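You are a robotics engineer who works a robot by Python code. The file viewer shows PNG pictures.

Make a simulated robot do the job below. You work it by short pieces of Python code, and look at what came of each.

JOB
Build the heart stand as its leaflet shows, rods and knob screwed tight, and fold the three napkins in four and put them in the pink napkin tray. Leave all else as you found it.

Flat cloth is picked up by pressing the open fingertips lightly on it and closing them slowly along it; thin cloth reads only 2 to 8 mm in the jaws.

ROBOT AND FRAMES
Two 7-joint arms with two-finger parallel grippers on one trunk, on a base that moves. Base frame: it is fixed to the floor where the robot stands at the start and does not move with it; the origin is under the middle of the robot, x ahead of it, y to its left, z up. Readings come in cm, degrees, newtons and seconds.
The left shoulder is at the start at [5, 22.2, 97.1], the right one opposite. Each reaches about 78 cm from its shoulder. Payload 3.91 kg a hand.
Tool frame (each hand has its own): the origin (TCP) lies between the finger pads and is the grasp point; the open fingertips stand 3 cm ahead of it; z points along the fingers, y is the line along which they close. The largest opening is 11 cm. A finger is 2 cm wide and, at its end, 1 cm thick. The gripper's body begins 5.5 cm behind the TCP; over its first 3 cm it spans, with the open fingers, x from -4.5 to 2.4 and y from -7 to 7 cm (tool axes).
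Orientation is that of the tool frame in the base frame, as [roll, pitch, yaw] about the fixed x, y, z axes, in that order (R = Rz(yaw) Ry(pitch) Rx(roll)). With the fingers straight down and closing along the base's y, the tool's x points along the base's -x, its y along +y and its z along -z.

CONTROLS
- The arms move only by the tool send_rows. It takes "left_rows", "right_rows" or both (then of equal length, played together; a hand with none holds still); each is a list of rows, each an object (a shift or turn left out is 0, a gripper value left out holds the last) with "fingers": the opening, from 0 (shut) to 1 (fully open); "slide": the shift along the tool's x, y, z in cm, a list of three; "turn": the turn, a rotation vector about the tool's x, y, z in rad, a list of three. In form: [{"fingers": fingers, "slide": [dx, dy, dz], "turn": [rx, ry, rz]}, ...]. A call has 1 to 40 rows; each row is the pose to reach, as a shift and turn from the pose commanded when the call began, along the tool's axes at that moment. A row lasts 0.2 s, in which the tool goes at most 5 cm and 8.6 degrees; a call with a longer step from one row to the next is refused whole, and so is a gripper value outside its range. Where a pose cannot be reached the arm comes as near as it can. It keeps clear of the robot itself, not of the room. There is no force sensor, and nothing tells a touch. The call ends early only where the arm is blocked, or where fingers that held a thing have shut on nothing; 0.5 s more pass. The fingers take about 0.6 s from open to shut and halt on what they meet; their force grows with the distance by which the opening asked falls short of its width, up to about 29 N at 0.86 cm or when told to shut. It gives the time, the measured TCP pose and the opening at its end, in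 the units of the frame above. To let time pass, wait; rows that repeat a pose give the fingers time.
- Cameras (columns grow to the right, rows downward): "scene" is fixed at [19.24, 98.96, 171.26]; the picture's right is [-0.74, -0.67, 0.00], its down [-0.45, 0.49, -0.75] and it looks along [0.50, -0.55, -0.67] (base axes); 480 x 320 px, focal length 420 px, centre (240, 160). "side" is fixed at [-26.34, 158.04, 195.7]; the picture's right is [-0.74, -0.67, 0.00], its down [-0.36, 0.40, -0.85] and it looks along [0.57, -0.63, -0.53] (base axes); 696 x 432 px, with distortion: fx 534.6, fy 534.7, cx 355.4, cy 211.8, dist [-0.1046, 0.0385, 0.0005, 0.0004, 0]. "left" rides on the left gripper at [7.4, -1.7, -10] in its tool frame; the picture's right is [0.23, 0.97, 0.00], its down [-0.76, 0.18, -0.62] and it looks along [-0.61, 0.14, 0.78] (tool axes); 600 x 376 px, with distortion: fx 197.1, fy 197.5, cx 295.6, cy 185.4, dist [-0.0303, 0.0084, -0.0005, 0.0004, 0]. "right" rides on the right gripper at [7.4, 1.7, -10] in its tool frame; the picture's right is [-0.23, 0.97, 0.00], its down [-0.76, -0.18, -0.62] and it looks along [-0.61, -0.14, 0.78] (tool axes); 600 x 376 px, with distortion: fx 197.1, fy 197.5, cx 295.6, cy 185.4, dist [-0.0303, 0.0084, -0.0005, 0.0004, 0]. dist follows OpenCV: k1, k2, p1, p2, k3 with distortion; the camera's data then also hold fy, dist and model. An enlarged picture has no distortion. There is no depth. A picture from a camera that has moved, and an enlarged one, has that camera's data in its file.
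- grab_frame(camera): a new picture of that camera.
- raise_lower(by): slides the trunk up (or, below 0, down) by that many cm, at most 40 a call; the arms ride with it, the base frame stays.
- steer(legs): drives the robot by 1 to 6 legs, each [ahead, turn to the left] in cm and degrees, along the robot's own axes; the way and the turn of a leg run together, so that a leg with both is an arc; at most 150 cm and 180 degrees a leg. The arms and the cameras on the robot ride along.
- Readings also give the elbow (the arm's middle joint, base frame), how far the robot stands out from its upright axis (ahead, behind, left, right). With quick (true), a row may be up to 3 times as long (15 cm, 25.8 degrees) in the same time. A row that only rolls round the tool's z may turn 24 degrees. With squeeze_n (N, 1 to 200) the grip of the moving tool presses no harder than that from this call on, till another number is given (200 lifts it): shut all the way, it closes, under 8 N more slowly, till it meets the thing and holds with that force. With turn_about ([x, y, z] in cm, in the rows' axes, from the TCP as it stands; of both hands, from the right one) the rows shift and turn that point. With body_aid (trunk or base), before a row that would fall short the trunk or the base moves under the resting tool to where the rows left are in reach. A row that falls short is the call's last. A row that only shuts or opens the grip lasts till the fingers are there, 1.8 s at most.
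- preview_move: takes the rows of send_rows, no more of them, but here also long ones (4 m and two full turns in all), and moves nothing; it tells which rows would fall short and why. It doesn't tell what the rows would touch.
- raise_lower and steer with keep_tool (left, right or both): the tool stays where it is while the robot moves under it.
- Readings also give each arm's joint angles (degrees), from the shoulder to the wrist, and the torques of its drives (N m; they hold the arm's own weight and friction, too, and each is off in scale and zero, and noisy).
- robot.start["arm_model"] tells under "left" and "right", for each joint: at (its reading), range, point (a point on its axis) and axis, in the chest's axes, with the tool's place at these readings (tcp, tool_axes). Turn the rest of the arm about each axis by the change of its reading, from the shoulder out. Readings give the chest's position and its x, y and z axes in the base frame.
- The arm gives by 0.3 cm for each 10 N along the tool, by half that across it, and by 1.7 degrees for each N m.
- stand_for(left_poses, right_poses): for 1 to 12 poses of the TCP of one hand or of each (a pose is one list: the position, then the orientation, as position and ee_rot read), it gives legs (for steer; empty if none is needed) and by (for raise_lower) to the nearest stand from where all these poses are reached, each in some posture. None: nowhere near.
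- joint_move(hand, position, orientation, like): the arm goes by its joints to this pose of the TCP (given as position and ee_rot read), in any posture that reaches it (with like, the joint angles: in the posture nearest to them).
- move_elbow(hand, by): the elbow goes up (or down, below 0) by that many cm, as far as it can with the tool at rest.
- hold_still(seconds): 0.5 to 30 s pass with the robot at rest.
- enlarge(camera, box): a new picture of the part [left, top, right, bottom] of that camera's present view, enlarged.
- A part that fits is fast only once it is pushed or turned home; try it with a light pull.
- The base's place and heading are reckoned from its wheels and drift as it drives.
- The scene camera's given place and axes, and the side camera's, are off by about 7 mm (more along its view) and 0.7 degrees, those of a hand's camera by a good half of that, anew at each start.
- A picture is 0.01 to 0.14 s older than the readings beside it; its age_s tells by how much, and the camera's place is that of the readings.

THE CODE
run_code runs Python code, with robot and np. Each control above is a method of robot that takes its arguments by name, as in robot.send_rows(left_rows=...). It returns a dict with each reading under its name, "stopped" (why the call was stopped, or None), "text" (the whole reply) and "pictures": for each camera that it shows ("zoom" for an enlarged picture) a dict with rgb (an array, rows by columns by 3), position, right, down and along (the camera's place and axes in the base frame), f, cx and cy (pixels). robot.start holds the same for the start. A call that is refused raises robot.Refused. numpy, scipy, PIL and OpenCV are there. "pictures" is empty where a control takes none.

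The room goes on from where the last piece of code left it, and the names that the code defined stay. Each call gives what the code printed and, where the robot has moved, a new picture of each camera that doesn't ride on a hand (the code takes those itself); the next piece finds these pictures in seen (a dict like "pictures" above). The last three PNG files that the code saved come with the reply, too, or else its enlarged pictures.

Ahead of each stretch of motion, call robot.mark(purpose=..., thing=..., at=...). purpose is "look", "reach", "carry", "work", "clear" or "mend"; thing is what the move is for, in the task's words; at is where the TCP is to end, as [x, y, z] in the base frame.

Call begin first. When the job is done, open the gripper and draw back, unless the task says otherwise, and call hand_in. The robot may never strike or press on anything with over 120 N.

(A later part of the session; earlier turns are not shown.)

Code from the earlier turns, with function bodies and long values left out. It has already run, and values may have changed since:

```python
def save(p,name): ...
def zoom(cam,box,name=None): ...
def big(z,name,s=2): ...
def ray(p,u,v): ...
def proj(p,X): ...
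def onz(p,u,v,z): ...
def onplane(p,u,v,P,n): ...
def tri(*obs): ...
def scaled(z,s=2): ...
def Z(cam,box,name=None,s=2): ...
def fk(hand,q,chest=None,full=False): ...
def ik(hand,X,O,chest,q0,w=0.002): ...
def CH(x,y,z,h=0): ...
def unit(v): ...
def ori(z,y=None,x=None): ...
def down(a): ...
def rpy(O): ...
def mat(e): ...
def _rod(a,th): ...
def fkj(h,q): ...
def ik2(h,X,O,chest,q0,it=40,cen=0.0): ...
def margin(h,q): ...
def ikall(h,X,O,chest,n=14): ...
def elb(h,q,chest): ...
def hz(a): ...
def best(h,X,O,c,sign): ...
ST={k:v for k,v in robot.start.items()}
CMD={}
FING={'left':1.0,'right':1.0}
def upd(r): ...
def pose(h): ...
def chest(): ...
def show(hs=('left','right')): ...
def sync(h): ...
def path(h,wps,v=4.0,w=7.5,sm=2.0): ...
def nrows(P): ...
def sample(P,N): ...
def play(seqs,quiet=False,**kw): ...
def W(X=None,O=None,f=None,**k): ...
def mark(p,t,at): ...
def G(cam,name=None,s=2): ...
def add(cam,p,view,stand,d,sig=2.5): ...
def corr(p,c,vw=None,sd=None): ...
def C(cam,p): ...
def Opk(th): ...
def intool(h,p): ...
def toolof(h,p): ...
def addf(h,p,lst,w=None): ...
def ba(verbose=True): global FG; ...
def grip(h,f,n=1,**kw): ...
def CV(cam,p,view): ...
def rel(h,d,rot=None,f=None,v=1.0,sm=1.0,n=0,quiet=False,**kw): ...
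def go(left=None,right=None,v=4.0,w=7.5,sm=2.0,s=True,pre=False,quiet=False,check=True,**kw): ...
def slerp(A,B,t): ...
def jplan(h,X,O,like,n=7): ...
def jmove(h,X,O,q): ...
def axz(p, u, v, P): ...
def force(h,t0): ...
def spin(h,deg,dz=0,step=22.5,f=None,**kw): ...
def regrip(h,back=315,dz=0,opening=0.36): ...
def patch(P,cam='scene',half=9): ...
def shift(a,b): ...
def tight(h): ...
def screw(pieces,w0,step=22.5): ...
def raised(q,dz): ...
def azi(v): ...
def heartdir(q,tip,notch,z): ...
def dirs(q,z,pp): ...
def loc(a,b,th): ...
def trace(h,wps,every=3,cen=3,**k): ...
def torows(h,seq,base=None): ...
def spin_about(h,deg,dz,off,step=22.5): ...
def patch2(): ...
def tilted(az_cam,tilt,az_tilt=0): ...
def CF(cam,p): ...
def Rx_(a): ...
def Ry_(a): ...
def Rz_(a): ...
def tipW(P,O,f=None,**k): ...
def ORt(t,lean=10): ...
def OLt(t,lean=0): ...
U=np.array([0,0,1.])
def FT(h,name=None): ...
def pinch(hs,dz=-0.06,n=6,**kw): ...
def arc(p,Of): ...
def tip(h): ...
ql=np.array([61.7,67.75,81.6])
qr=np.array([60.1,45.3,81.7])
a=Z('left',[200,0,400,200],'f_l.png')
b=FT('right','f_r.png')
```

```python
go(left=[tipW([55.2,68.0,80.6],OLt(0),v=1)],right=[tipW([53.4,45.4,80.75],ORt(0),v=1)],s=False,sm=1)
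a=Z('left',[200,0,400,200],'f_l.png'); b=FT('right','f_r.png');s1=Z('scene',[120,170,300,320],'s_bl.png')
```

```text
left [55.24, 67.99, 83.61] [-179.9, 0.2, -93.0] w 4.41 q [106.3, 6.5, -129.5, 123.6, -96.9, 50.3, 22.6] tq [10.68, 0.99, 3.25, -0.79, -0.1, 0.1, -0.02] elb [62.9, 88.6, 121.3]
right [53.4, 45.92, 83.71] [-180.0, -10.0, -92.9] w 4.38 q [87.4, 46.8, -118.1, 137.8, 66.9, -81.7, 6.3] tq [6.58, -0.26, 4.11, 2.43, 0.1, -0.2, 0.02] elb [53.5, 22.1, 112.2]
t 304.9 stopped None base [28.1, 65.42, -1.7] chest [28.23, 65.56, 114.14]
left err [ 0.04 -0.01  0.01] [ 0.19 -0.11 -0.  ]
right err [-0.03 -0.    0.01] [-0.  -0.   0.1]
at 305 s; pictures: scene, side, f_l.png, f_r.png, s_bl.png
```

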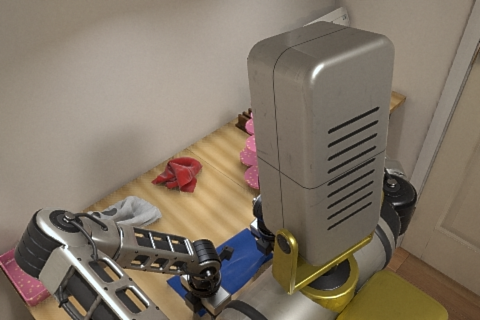

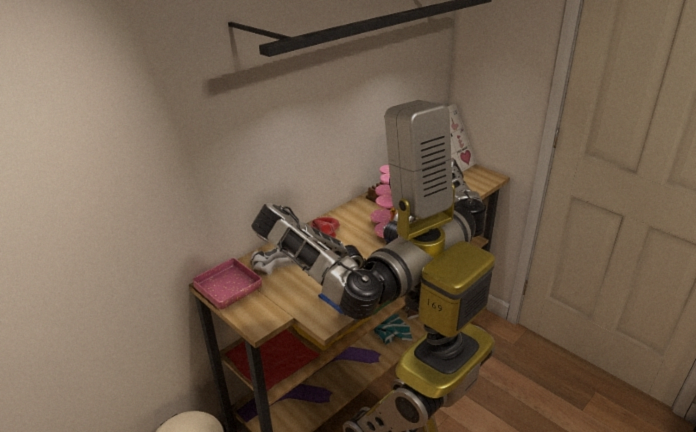

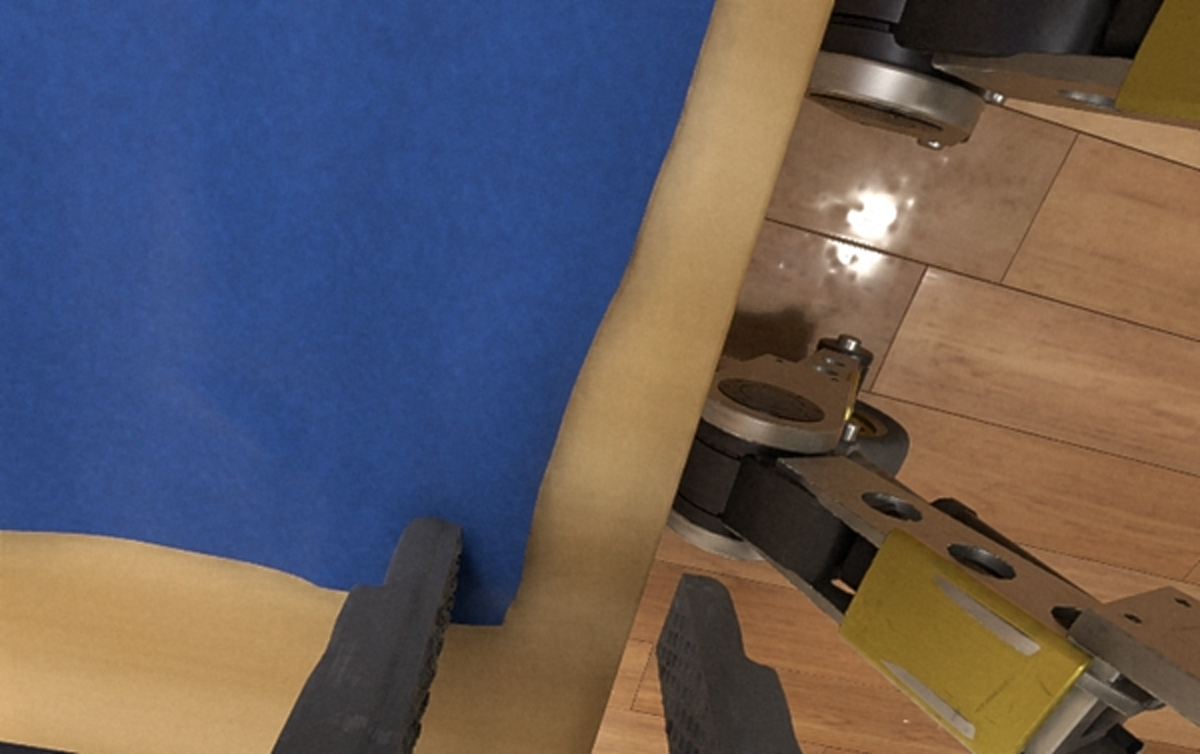

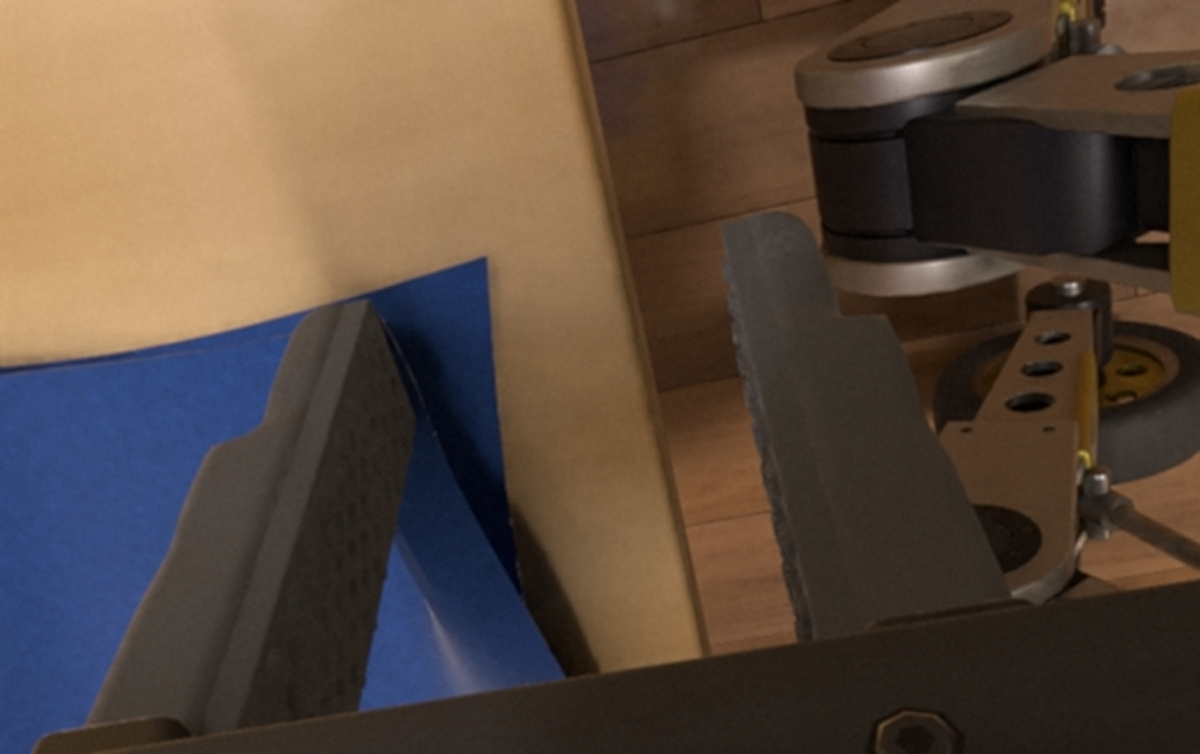

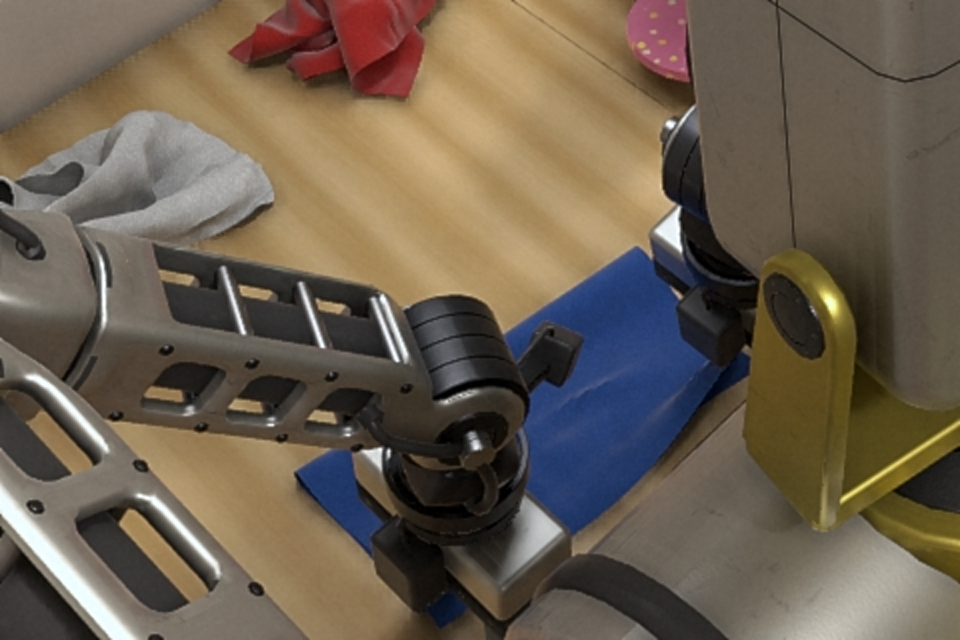

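```python
mark('reach','blue napkin, middle of the strip',[61.3,56.5,88])
wl=[tipW([54.7,68,83],OLt(0),v=2),tipW([57,66,88],down(250)),tipW([61.3,56.8,86],down(177),0.36)]
wr=[tipW([52.4,45.4,81.6],ORt(0),v=1.5),tipW([52.6,45,85],ORt(0,5),v=2),tipW([56,39,91],ORt(0,-15)),W(n=7)]
trace('right',wr); trace('left',wl)
go(left=wl,right=wr,s=False,sm=1.5)
hL=G('left','h_l.png'); hR=G('right','h_r.png'); s1=Z('scene',[120,170,300,320],'s_bl.png')
```

```text
1 [53.12 45.92 83.97] [  87.   47. -118.  139.   67.  -82.    7.] 0.0 [ 53.  22. 112.]
4 [53.08 44.31 88.47] [  93.   61. -112.  144.   74.  -80.   -4.] 0.25 [ 48.  18. 114.]
7 [55.81 38.54 93.63] [  99.   87. -105.  138.   95.  -75.  -39.] 0.0 [ 35.  13. 114.]
10 [55.96 38.22 93.9 ] [  98.   88. -103.  137.   96.  -75.  -41.] 0.0 [ 35.  13. 114.]
13 [55.96 38.22 93.9 ] [  96.   88. -101.  137.   96.  -75.  -41.] 0.0 [ 35.  13. 114.]
15 [55.96 38.22 93.9 ] [  96.   88. -100.  137.   96.  -75.  -41.] 0.0 [ 35.  13. 114.]
1 [55.13 67.99 84.11] [ 106.    8. -128.  124.  -97.   52.   22.] 0.0 [ 63.  89. 121.]
4 [56.28 66.6  89.39] [ 109.   11. -118.  124.  -87.   60.    4.] 0.0 [ 62.  91. 123.]
7 [57.96 63.95 90.55] [ 106.    9. -113.  117.  -84.   65.  -21.] 0.0 [ 63.  90. 122.]
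10 [59.22 61.25 89.97] [ 102.    6. -111.  110.  -85.   68.  -45.] 0.0 [ 63.  88. 120.]
13 [60.48 58.55 89.38] [  99.    2. -109.  102.  -85.   70.  -69.] 0.0 [ 63.  86. 118.]
16 [61.3 56.8 89. ] [  96.   -1. -107.   97.  -86.   72.  -84.] 0.0 [ 63.  84. 117.]
left [61.33, 56.81, 89.02] [-179.7, -0.2, 177.0] w 4.11 q [102.1, -3.0, -112.7, 97.4, -79.9, 65.4, -85.4] tq [12.36, 1.43, 4.52, -1.99, -0.09, -0.14, -0.03] elb [62.9, 83.3, 119.5]
right [56.01, 38.24, 93.89] [180.0, 14.8, -93.1] w 4.38 q [103.2, 87.4, -108.0, 136.9, 96.5, -74.9, -40.7] tq [3.73, -2.54, 4.82, 0.6, 0.24, 0.13, -0.09] elb [34.9, 13.5, 114.2]
t 308.3 stopped None base [28.1, 65.42, -1.7] chest [28.24, 65.56, 114.1]
left err [0.03 0.01 0.02] [-0.29  0.22  0.  ]
right err [ 0.05  0.02 -0.01] [-0.2   0.01 -0.1 ]
at 308 s; pictures: scene, side, h_l.png, h_r.png, s_bl.png
```

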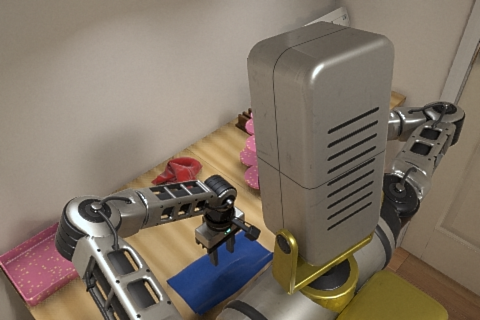

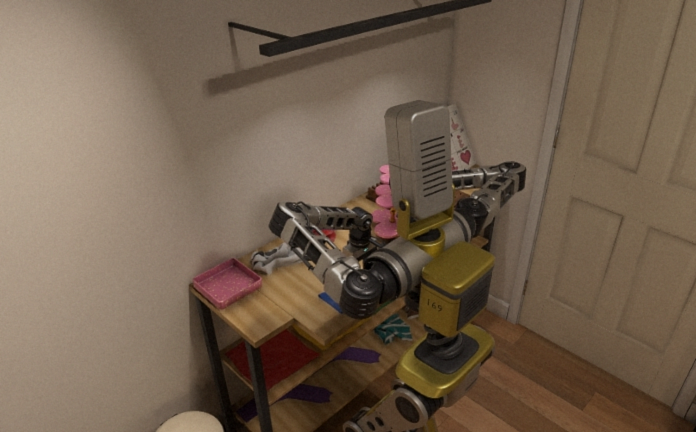

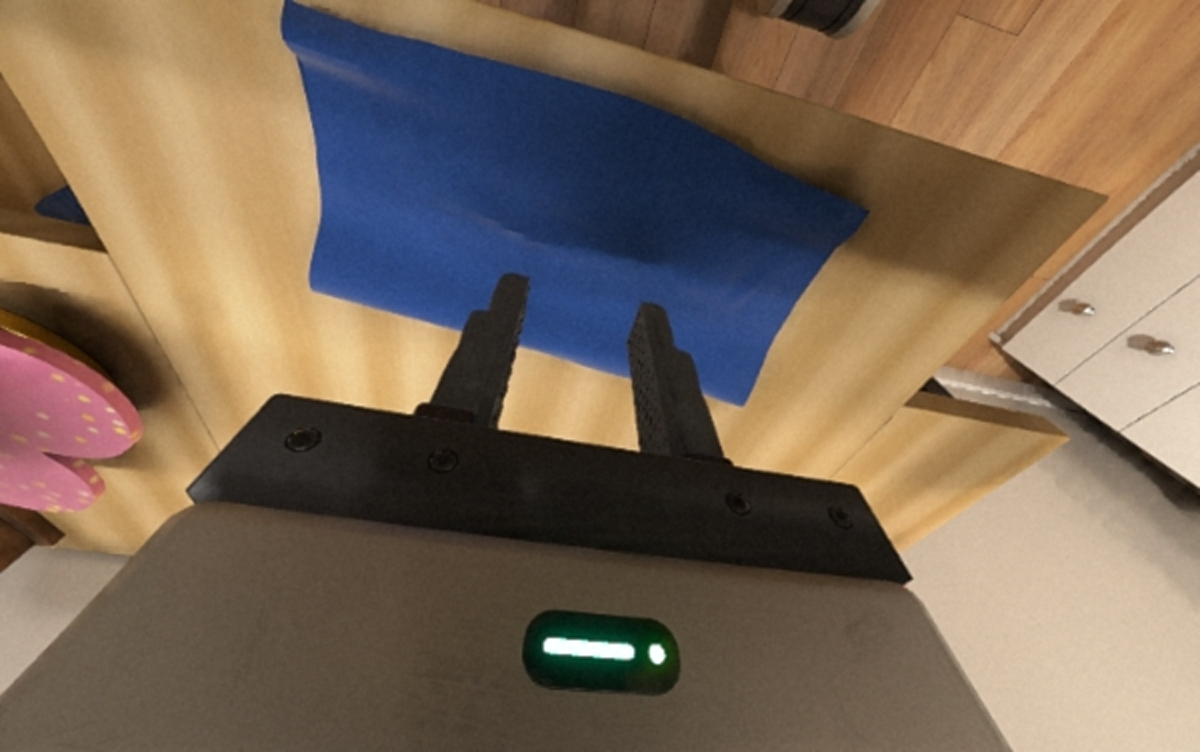

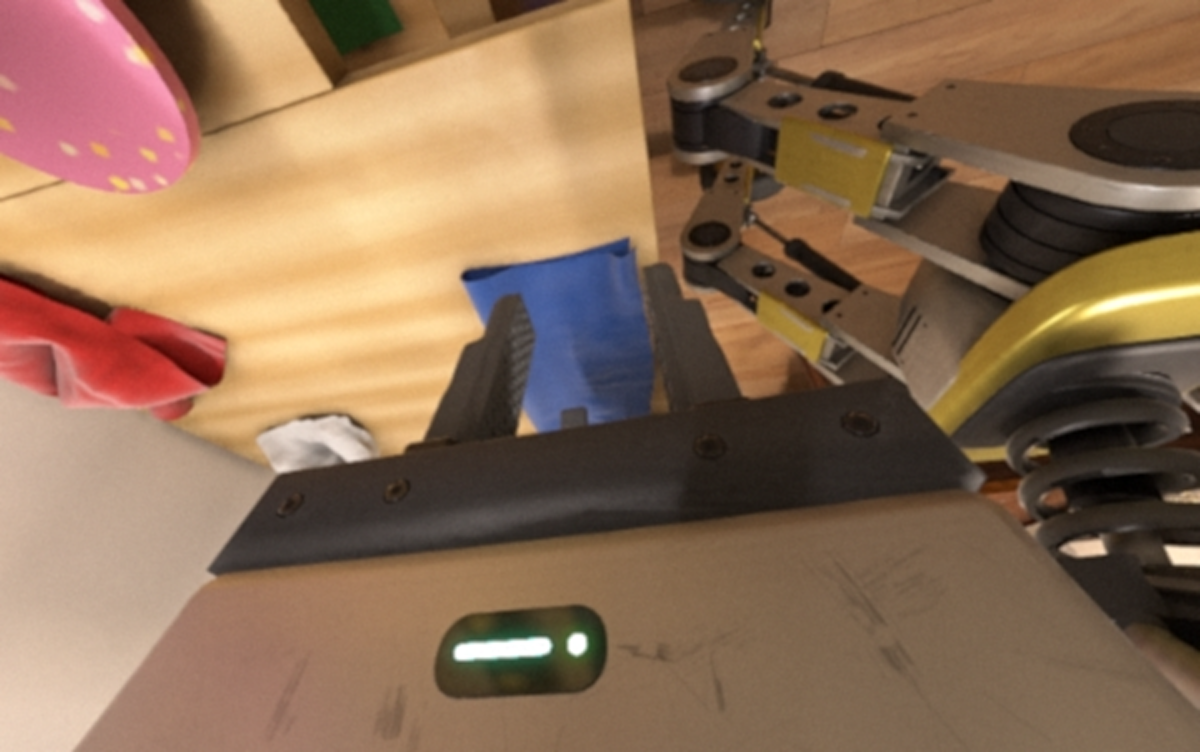

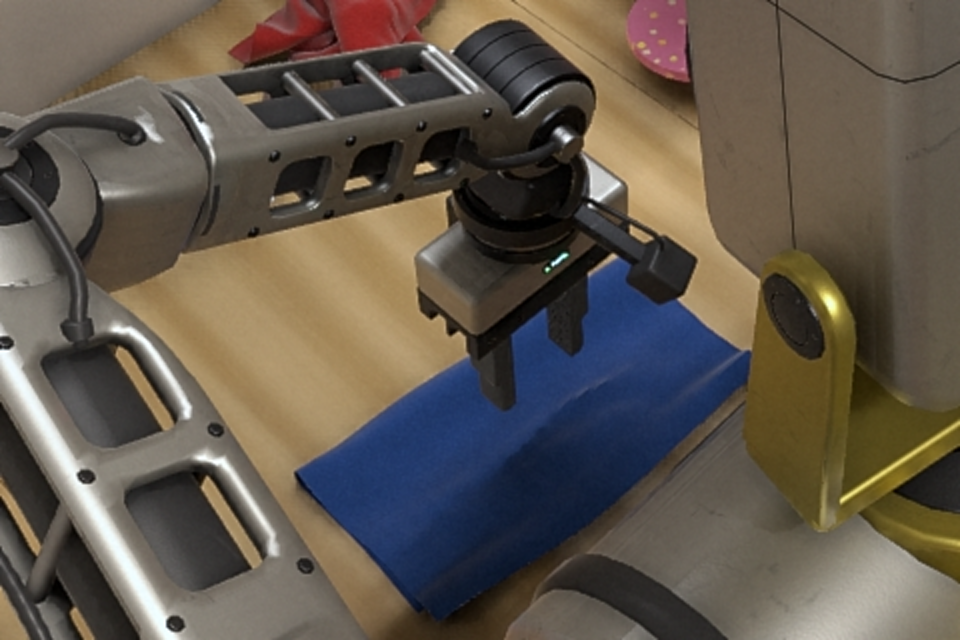

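```python
cl=CF('left',hL)
Q={n:onz(cl,u,v,80.5) for n,(u,v) in {'nr':(285,0),'cr':(310,289),'cl':(744,407),'nl':(868,211),'nm':(620,95),'cm':(570,362),'rm':(319,170),'lm':(795,305)}.items()}
for n in Q: print(n,Q[n].round(2))
print(np.mean([Q[k] for k in('nr','cr','cl','nl')],0))
a=Z('left',[120,0,460,215],'f_l.png'); b=Z('right',[220,100,350,220],'f_r.png')
```

```text
nr [53.97 44.72 80.5 ]
cr [65.84 42.74 80.5 ]
cl [69.76 69.16 80.5 ]
nl [56.73 69.55 80.5 ]
nm [54.58 57.08 80.5 ]
cm [68.15 57.16 80.5 ]
rm [59.61 44.61 80.5 ]
lm [62.   68.65 80.5 ]
[61.58 56.54 80.5 ]
at 308 s; pictures: f_l.png, f_r.png
```

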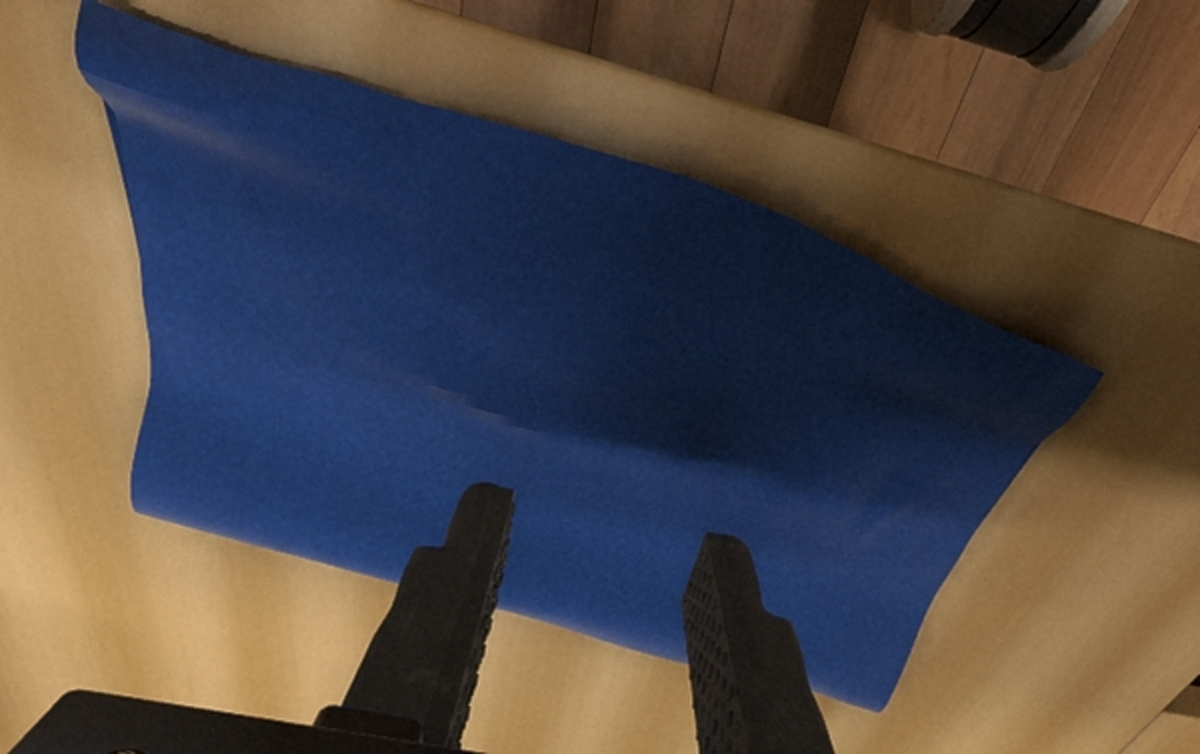

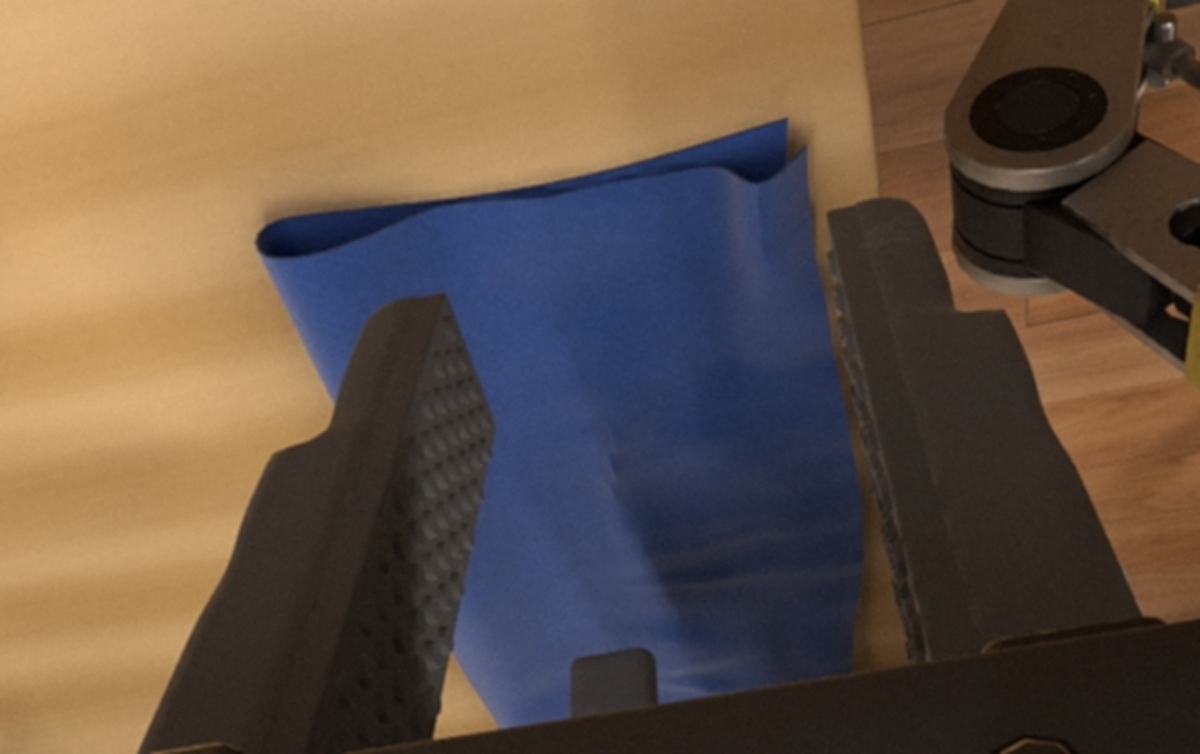

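```python
pc=np.array([61.5,56.6,80.15]); Oc=down(173)
mark('reach','blue napkin, middle of the strip',pc+3*U)
go(left=[tipW(pc+0.9*U,Oc,v=2.5),tipW(pc-0.05*U,Oc,v=0.5)],sm=1)
mark('work','blue napkin, pinch the middle',pc+3*U)
t0=ST['time_s']
upd(robot.send_rows(left_rows=torows('left',[(CMD['left'][0],CMD['left'][1],f) for f in (0.3,0.24,0.18,0.12,0.0)]))); FING['left']=0
show(['left']); print(ST['time_s']-t0)
a=Z('left',[120,0,460,215],'f_l.png'); b=Z('right',[220,100,350,220],'f_r.png'); s1=Z('scene',[120,170,300,320],'s_bl.png')
```

```text
left [61.48, 56.58, 83.22] [-180.0, 0.2, 173.0] w 3.81 q [96.1, -6.2, -118.8, 93.2, -85.1, 60.4, -88.6] tq [10.78, 0.99, 3.23, -1.88, 0.02, -0.05, -0.08] elb [63.1, 81.7, 116.3]
t 309.9 stopped None base [28.1, 65.42, -1.7] chest [28.22, 65.57, 114.1]
left err [-0.02 -0.02  0.12] [-0.02 -0.2  -0.  ]
left [61.5, 56.57, 83.23] [180.0, 0.0, 172.9] w 0.18 q [96.0, -6.2, -118.7, 93.1, -84.9, 60.5, -88.9] tq [11.37, 0.81, 3.56, -2.05, -0.02, -0.07, -0.07] elb [63.1, 81.8, 116.2]
t 312.3 stopped None base [28.1, 65.42, -1.7] chest [28.23, 65.57, 114.1]
2.400000000000034
at 312 s; pictures: scene, side, f_l.png, f_r.png, s_bl.png
```

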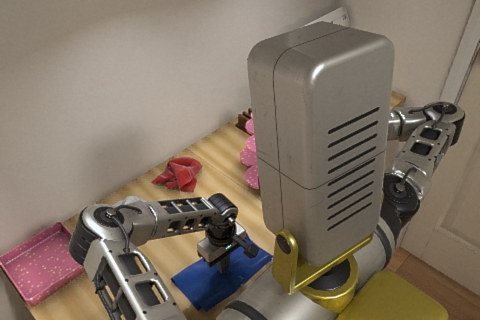

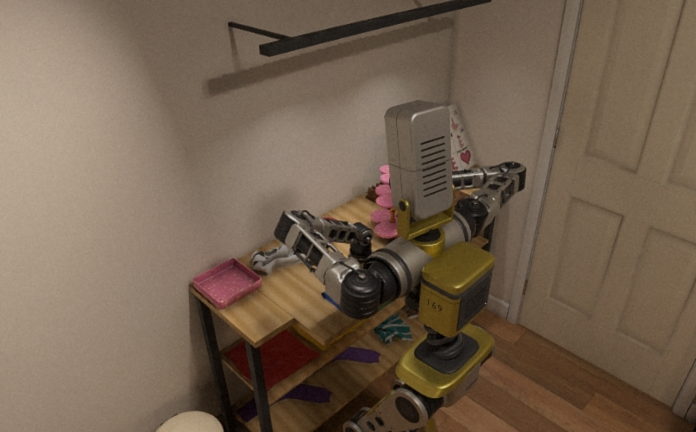

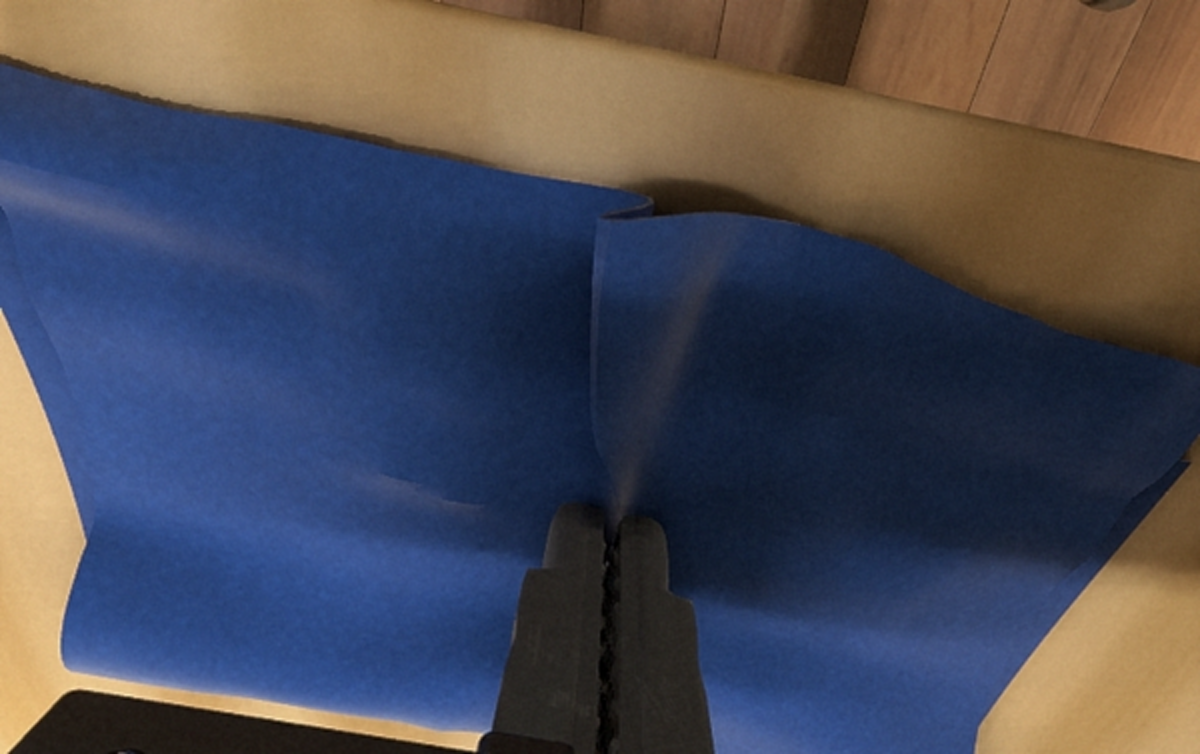

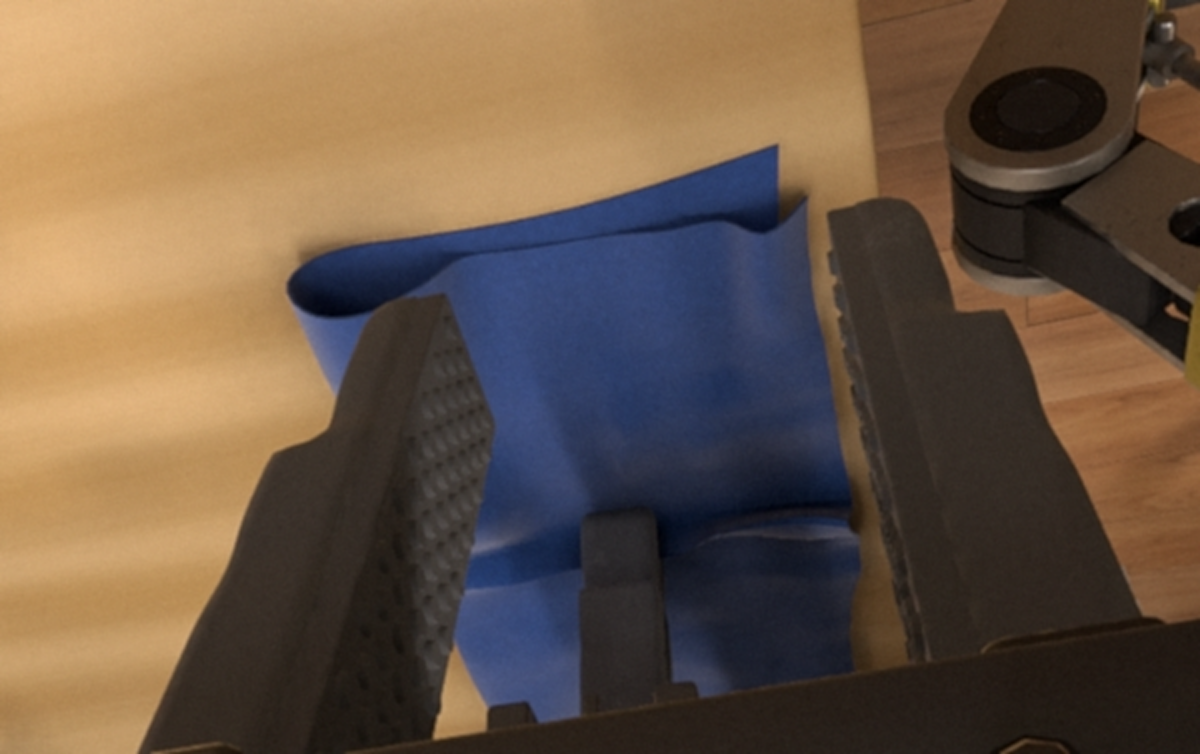

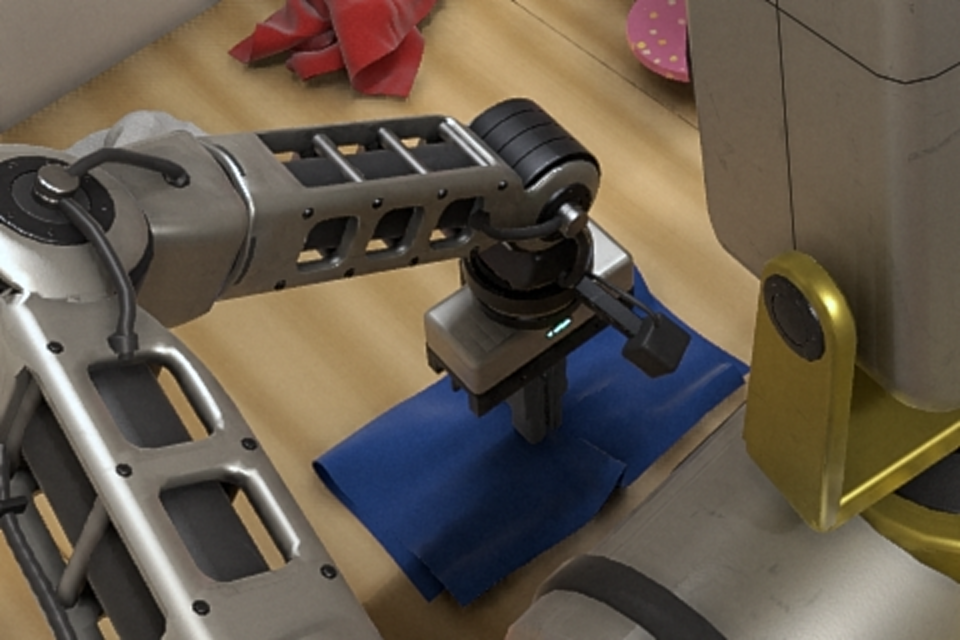

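```python
k1=Z('right',[310,0,470,200],'k1.png'); k2=Z('side',[200,280,520,432],'k2.png'); k3=G('left','k3.png'); print(ST['stands out'])
print(robot.start['text'][:1500])
```

```text
[40.0, 29.0, 29.0, 58.0]
time_s: 0.0
left_position: [44.91, 19.09, 101.56]
left_ee_rot: [-179.7, 0.0, 179.8]
left_grip_width: 11.01
left_joint angles: [137.7, 33.8, -116.8, 83.4, -52.3, 97.4, -137.4]
left_joint torques: [11.62, -1.4, 3.85, -4.49, 0.01, 0.04, -0.08]
left_elbow: [23.0, 37.3, 115.5]
right_position: [51.55, -21.55, 107.33]
right_ee_rot: [180.0, 0.0, -180.0]
right_grip_width: 11.01
right_joint angles: [135.8, 19.3, -125.5, 49.0, -47.3, 106.5, -157.7]
right_joint torques: [11.93, -1.98, 3.29, -3.01, 0.07, -0.05, -0.05]
right_elbow: [25.8, -30.5, 116.8]
trunk travel left (down, up): [-21.3, 26.9]
robot x, y, heading: [-0.0, 0.13, -0.0]
stands out: [56.0, 29.0, 45.0, 38.0]
chest position: [0.0, 0.0, 97.13]
chest axes: [[1.0, 0.0, 0.0], [0.0, 1.0, 0.0], [0.0, 0.0, 1.0]]
at 312 s; pictures: k1.png, k2.png, k3.png
```

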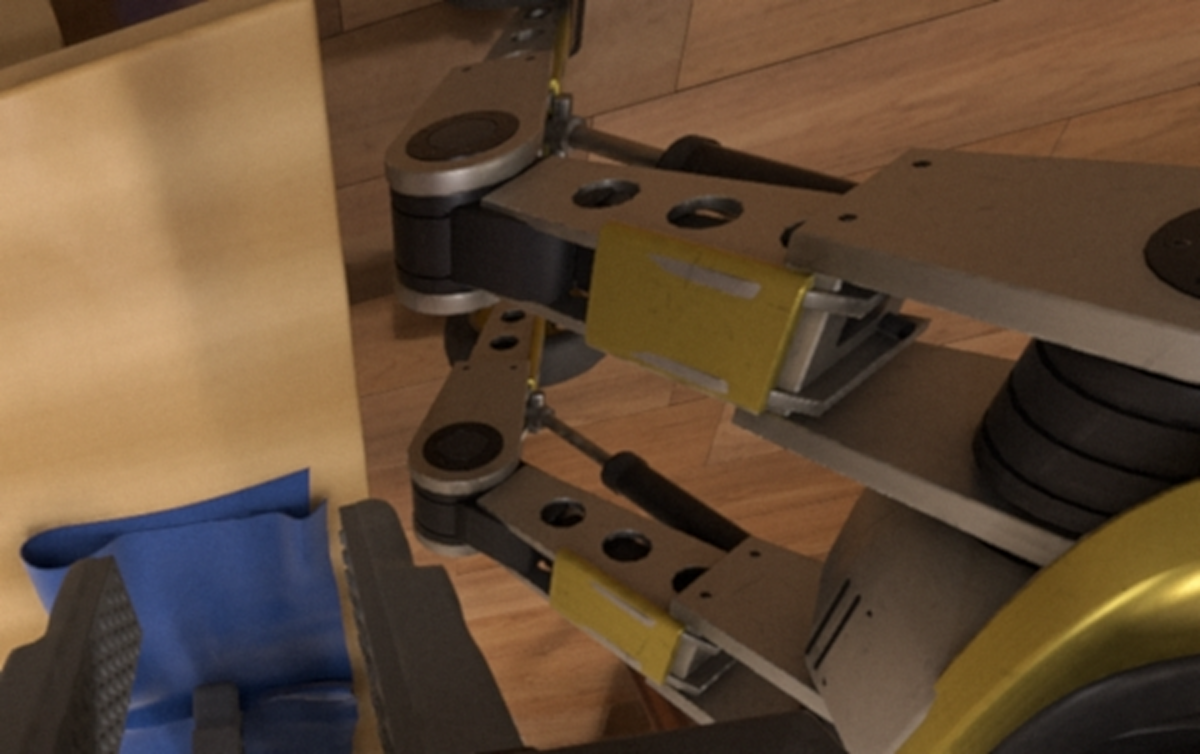

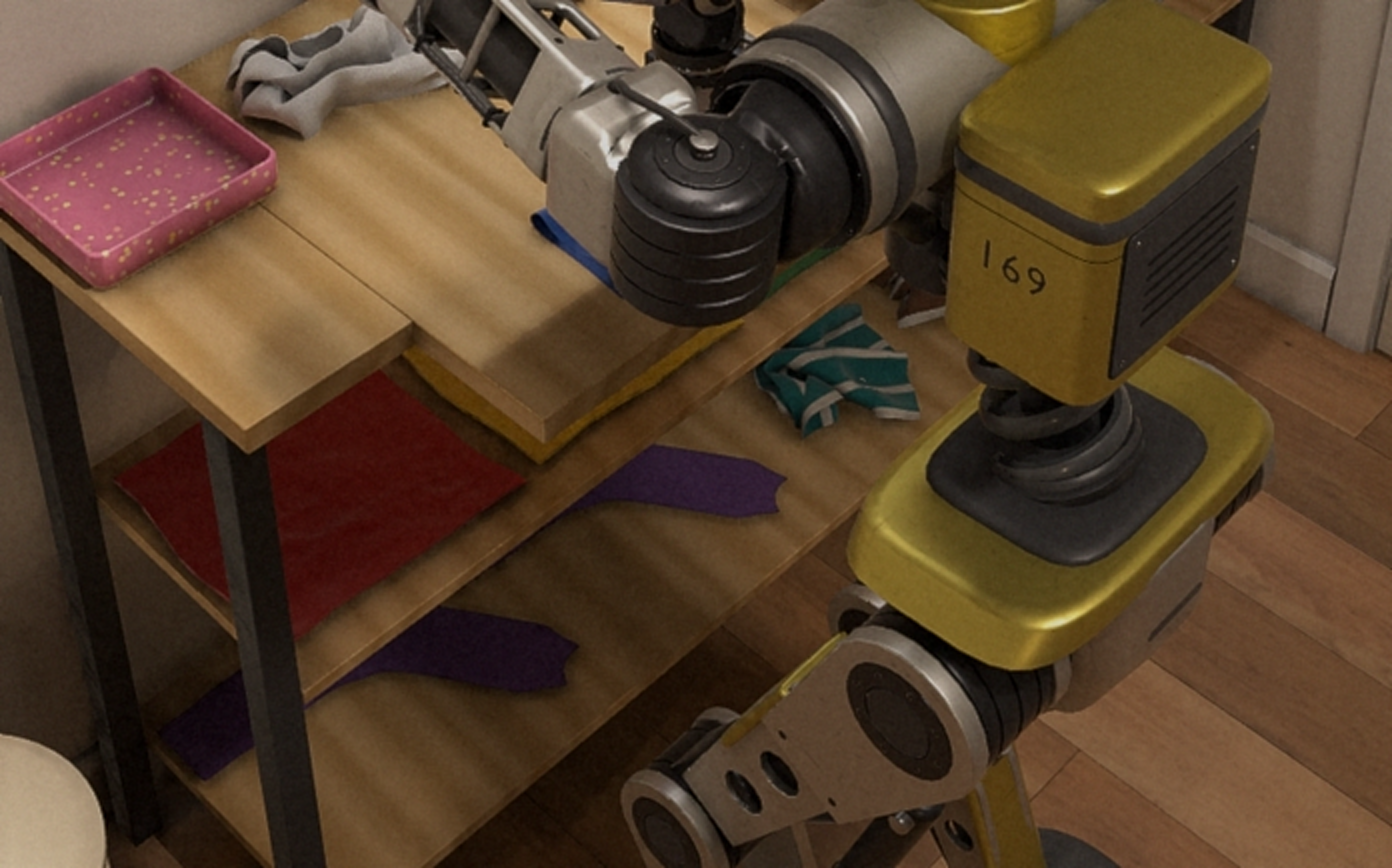

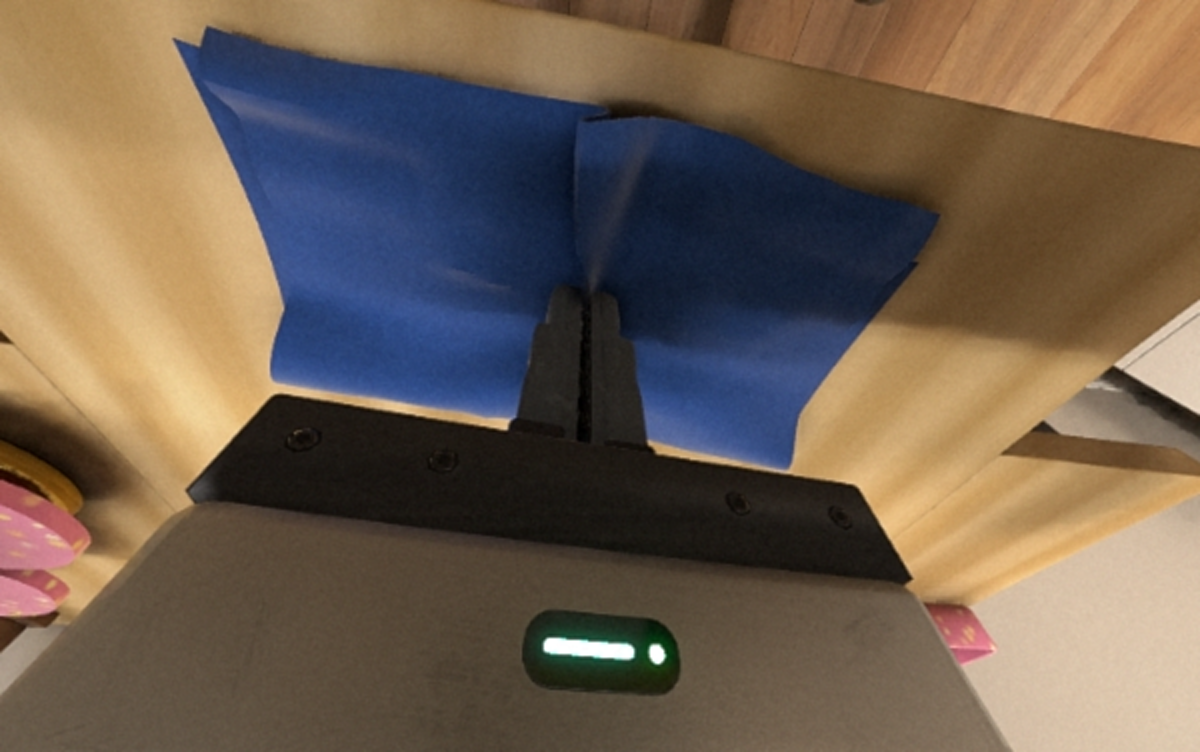

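```python
mark('work','blue napkin, second fold (lift the middle)',pc+7*U)
rel('left',[0,0,4],v=1.2)
a=G('left','f_l.png'); b=Z('right',[220,100,350,220],'f_r.png'); s1=Z('scene',[150,210,290,320],'s_bl.png')
```

```text
left [61.46, 56.69, 87.11] [180.0, 0.0, 172.9] w 0.18 q [100.2, -4.2, -114.7, 96.0, -81.6, 63.9, -89.3] tq [12.4, 2.08, 4.38, -2.19, 0.03, 0.03, -0.05] elb [63.0, 82.7, 118.5]
t 313.7 stopped None base [28.1, 65.42, -1.7] chest [28.24, 65.56, 114.09]
left err [-0.04  0.09  0.01] [ 0.  -0.  -0.1]
at 314 s; pictures: scene, side, f_l.png, f_r.png, s_bl.png
```

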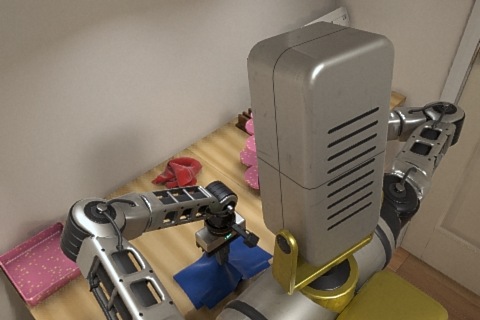

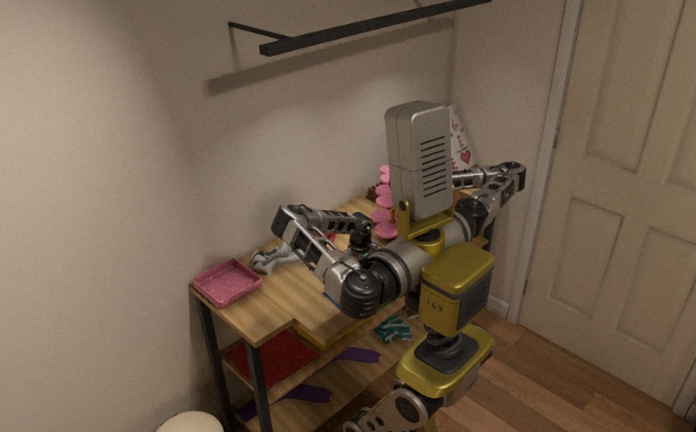

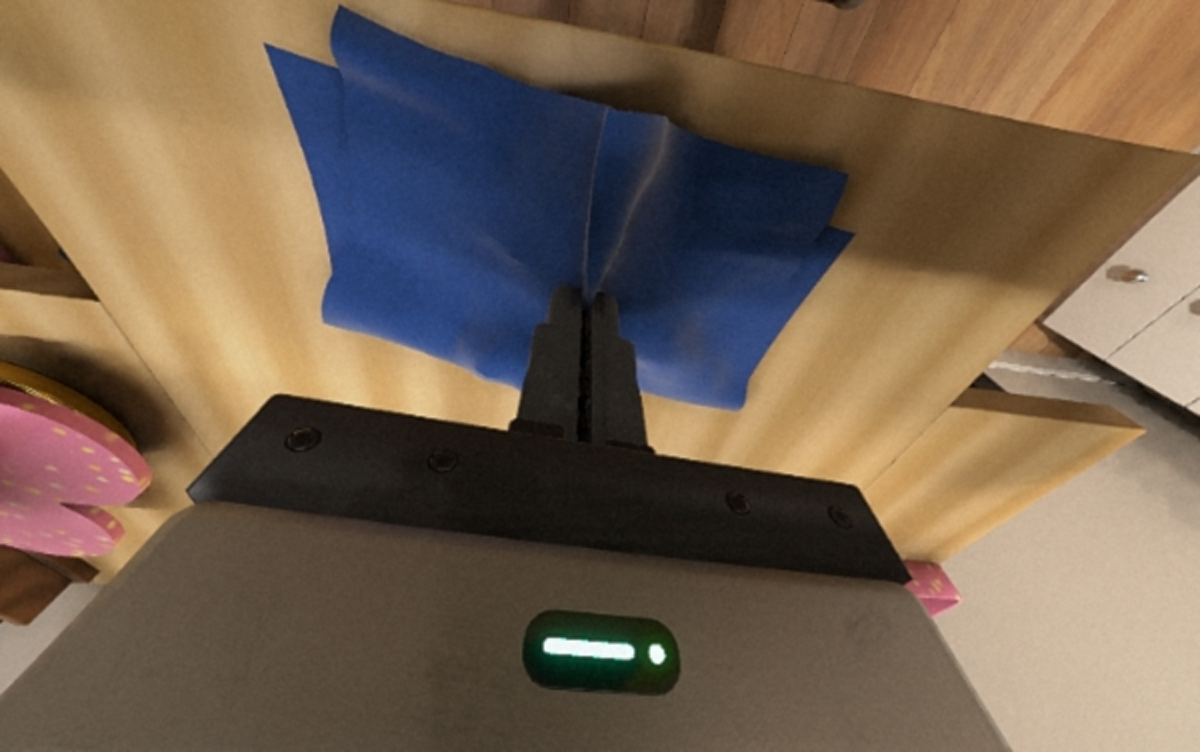

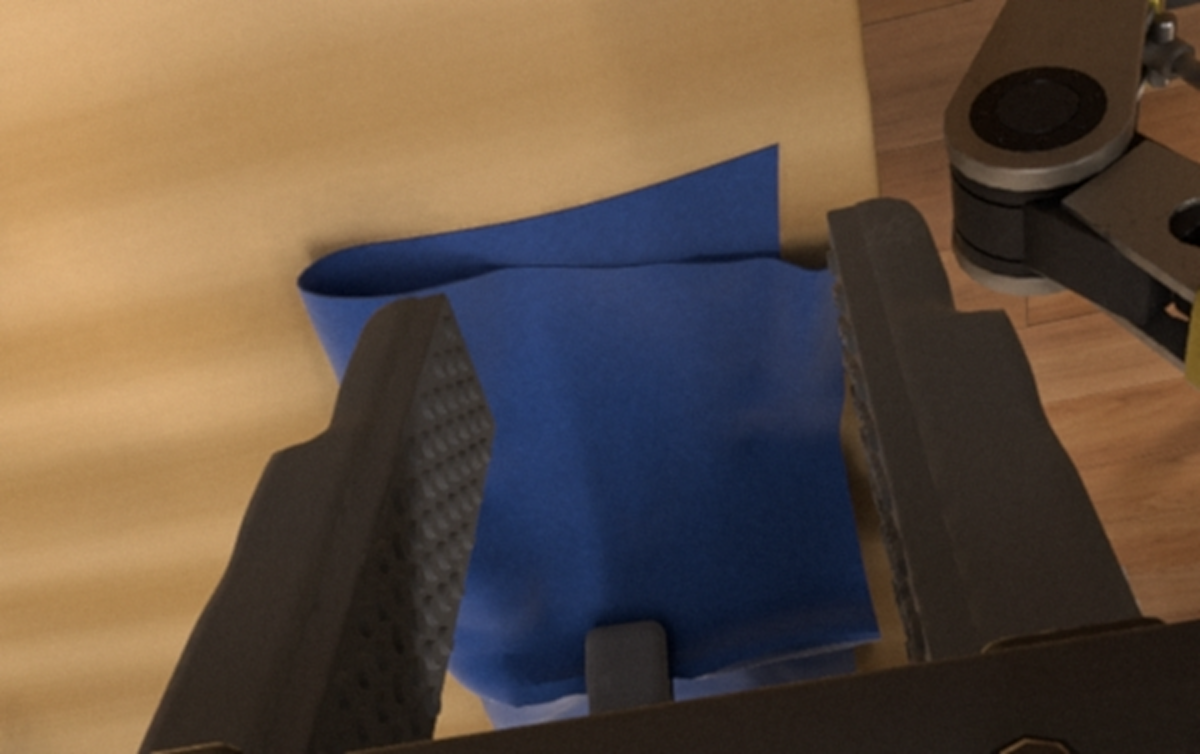

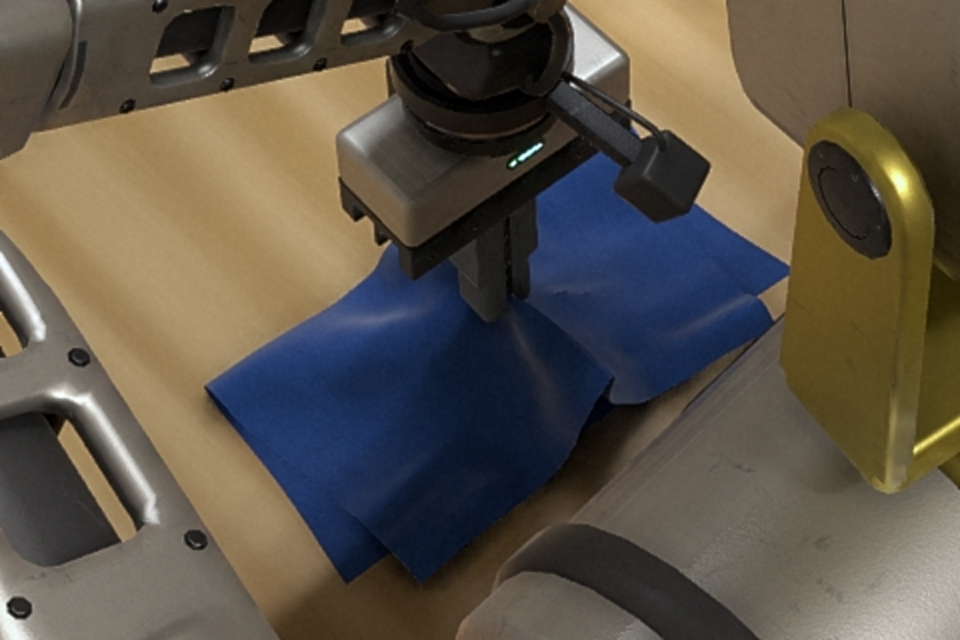

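```python
mark('mend','blue napkin, set the top layer back',pc+3*U)
go(left=[tipW(pc+0.9*U,Oc,v=1.5),tipW(pc-0.02*U,Oc,v=0.5)],sm=1,s=False)
a0=G('left','f_l0.png')
upd(robot.send_rows(left_rows=torows('left',[(CMD['left'][0],CMD['left'][1],f) for f in (0.15,0.25,0.33,0.4)]))); FING['left']=0.4
show(['left'])
a=G('left','f_l.png'); s1=Z('scene',[150,210,290,320],'s_bl.png')
```

```text
left [61.47, 56.63, 83.22] [180.0, 0.0, 172.9] w 0.18 q [95.7, -5.9, -118.4, 93.2, -85.3, 60.9, -88.8] tq [10.99, 1.23, 3.47, -2.19, -0.11, -0.26, -0.11] elb [63.1, 81.9, 116.1]
t 315.0 stopped None base [28.1, 65.42, -1.7] chest [28.22, 65.57, 114.1]
left err [-0.03  0.03  0.09] [ 0.  -0.  -0.1]
left [61.5, 56.61, 83.22] [-179.9, 0.1, 172.8] w 4.38 q [95.7, -5.8, -118.3, 93.3, -85.4, 60.8, -88.9] tq [11.4, 1.74, 3.48, -1.98, -0.09, 0.07, -0.08] elb [63.1, 81.9, 116.1]
t 316.8 stopped None base [28.1, 65.42, -1.7] chest [28.22, 65.56, 114.1]
at 317 s; pictures: scene, side, f_l0.png, f_l.png, s_bl.png
```

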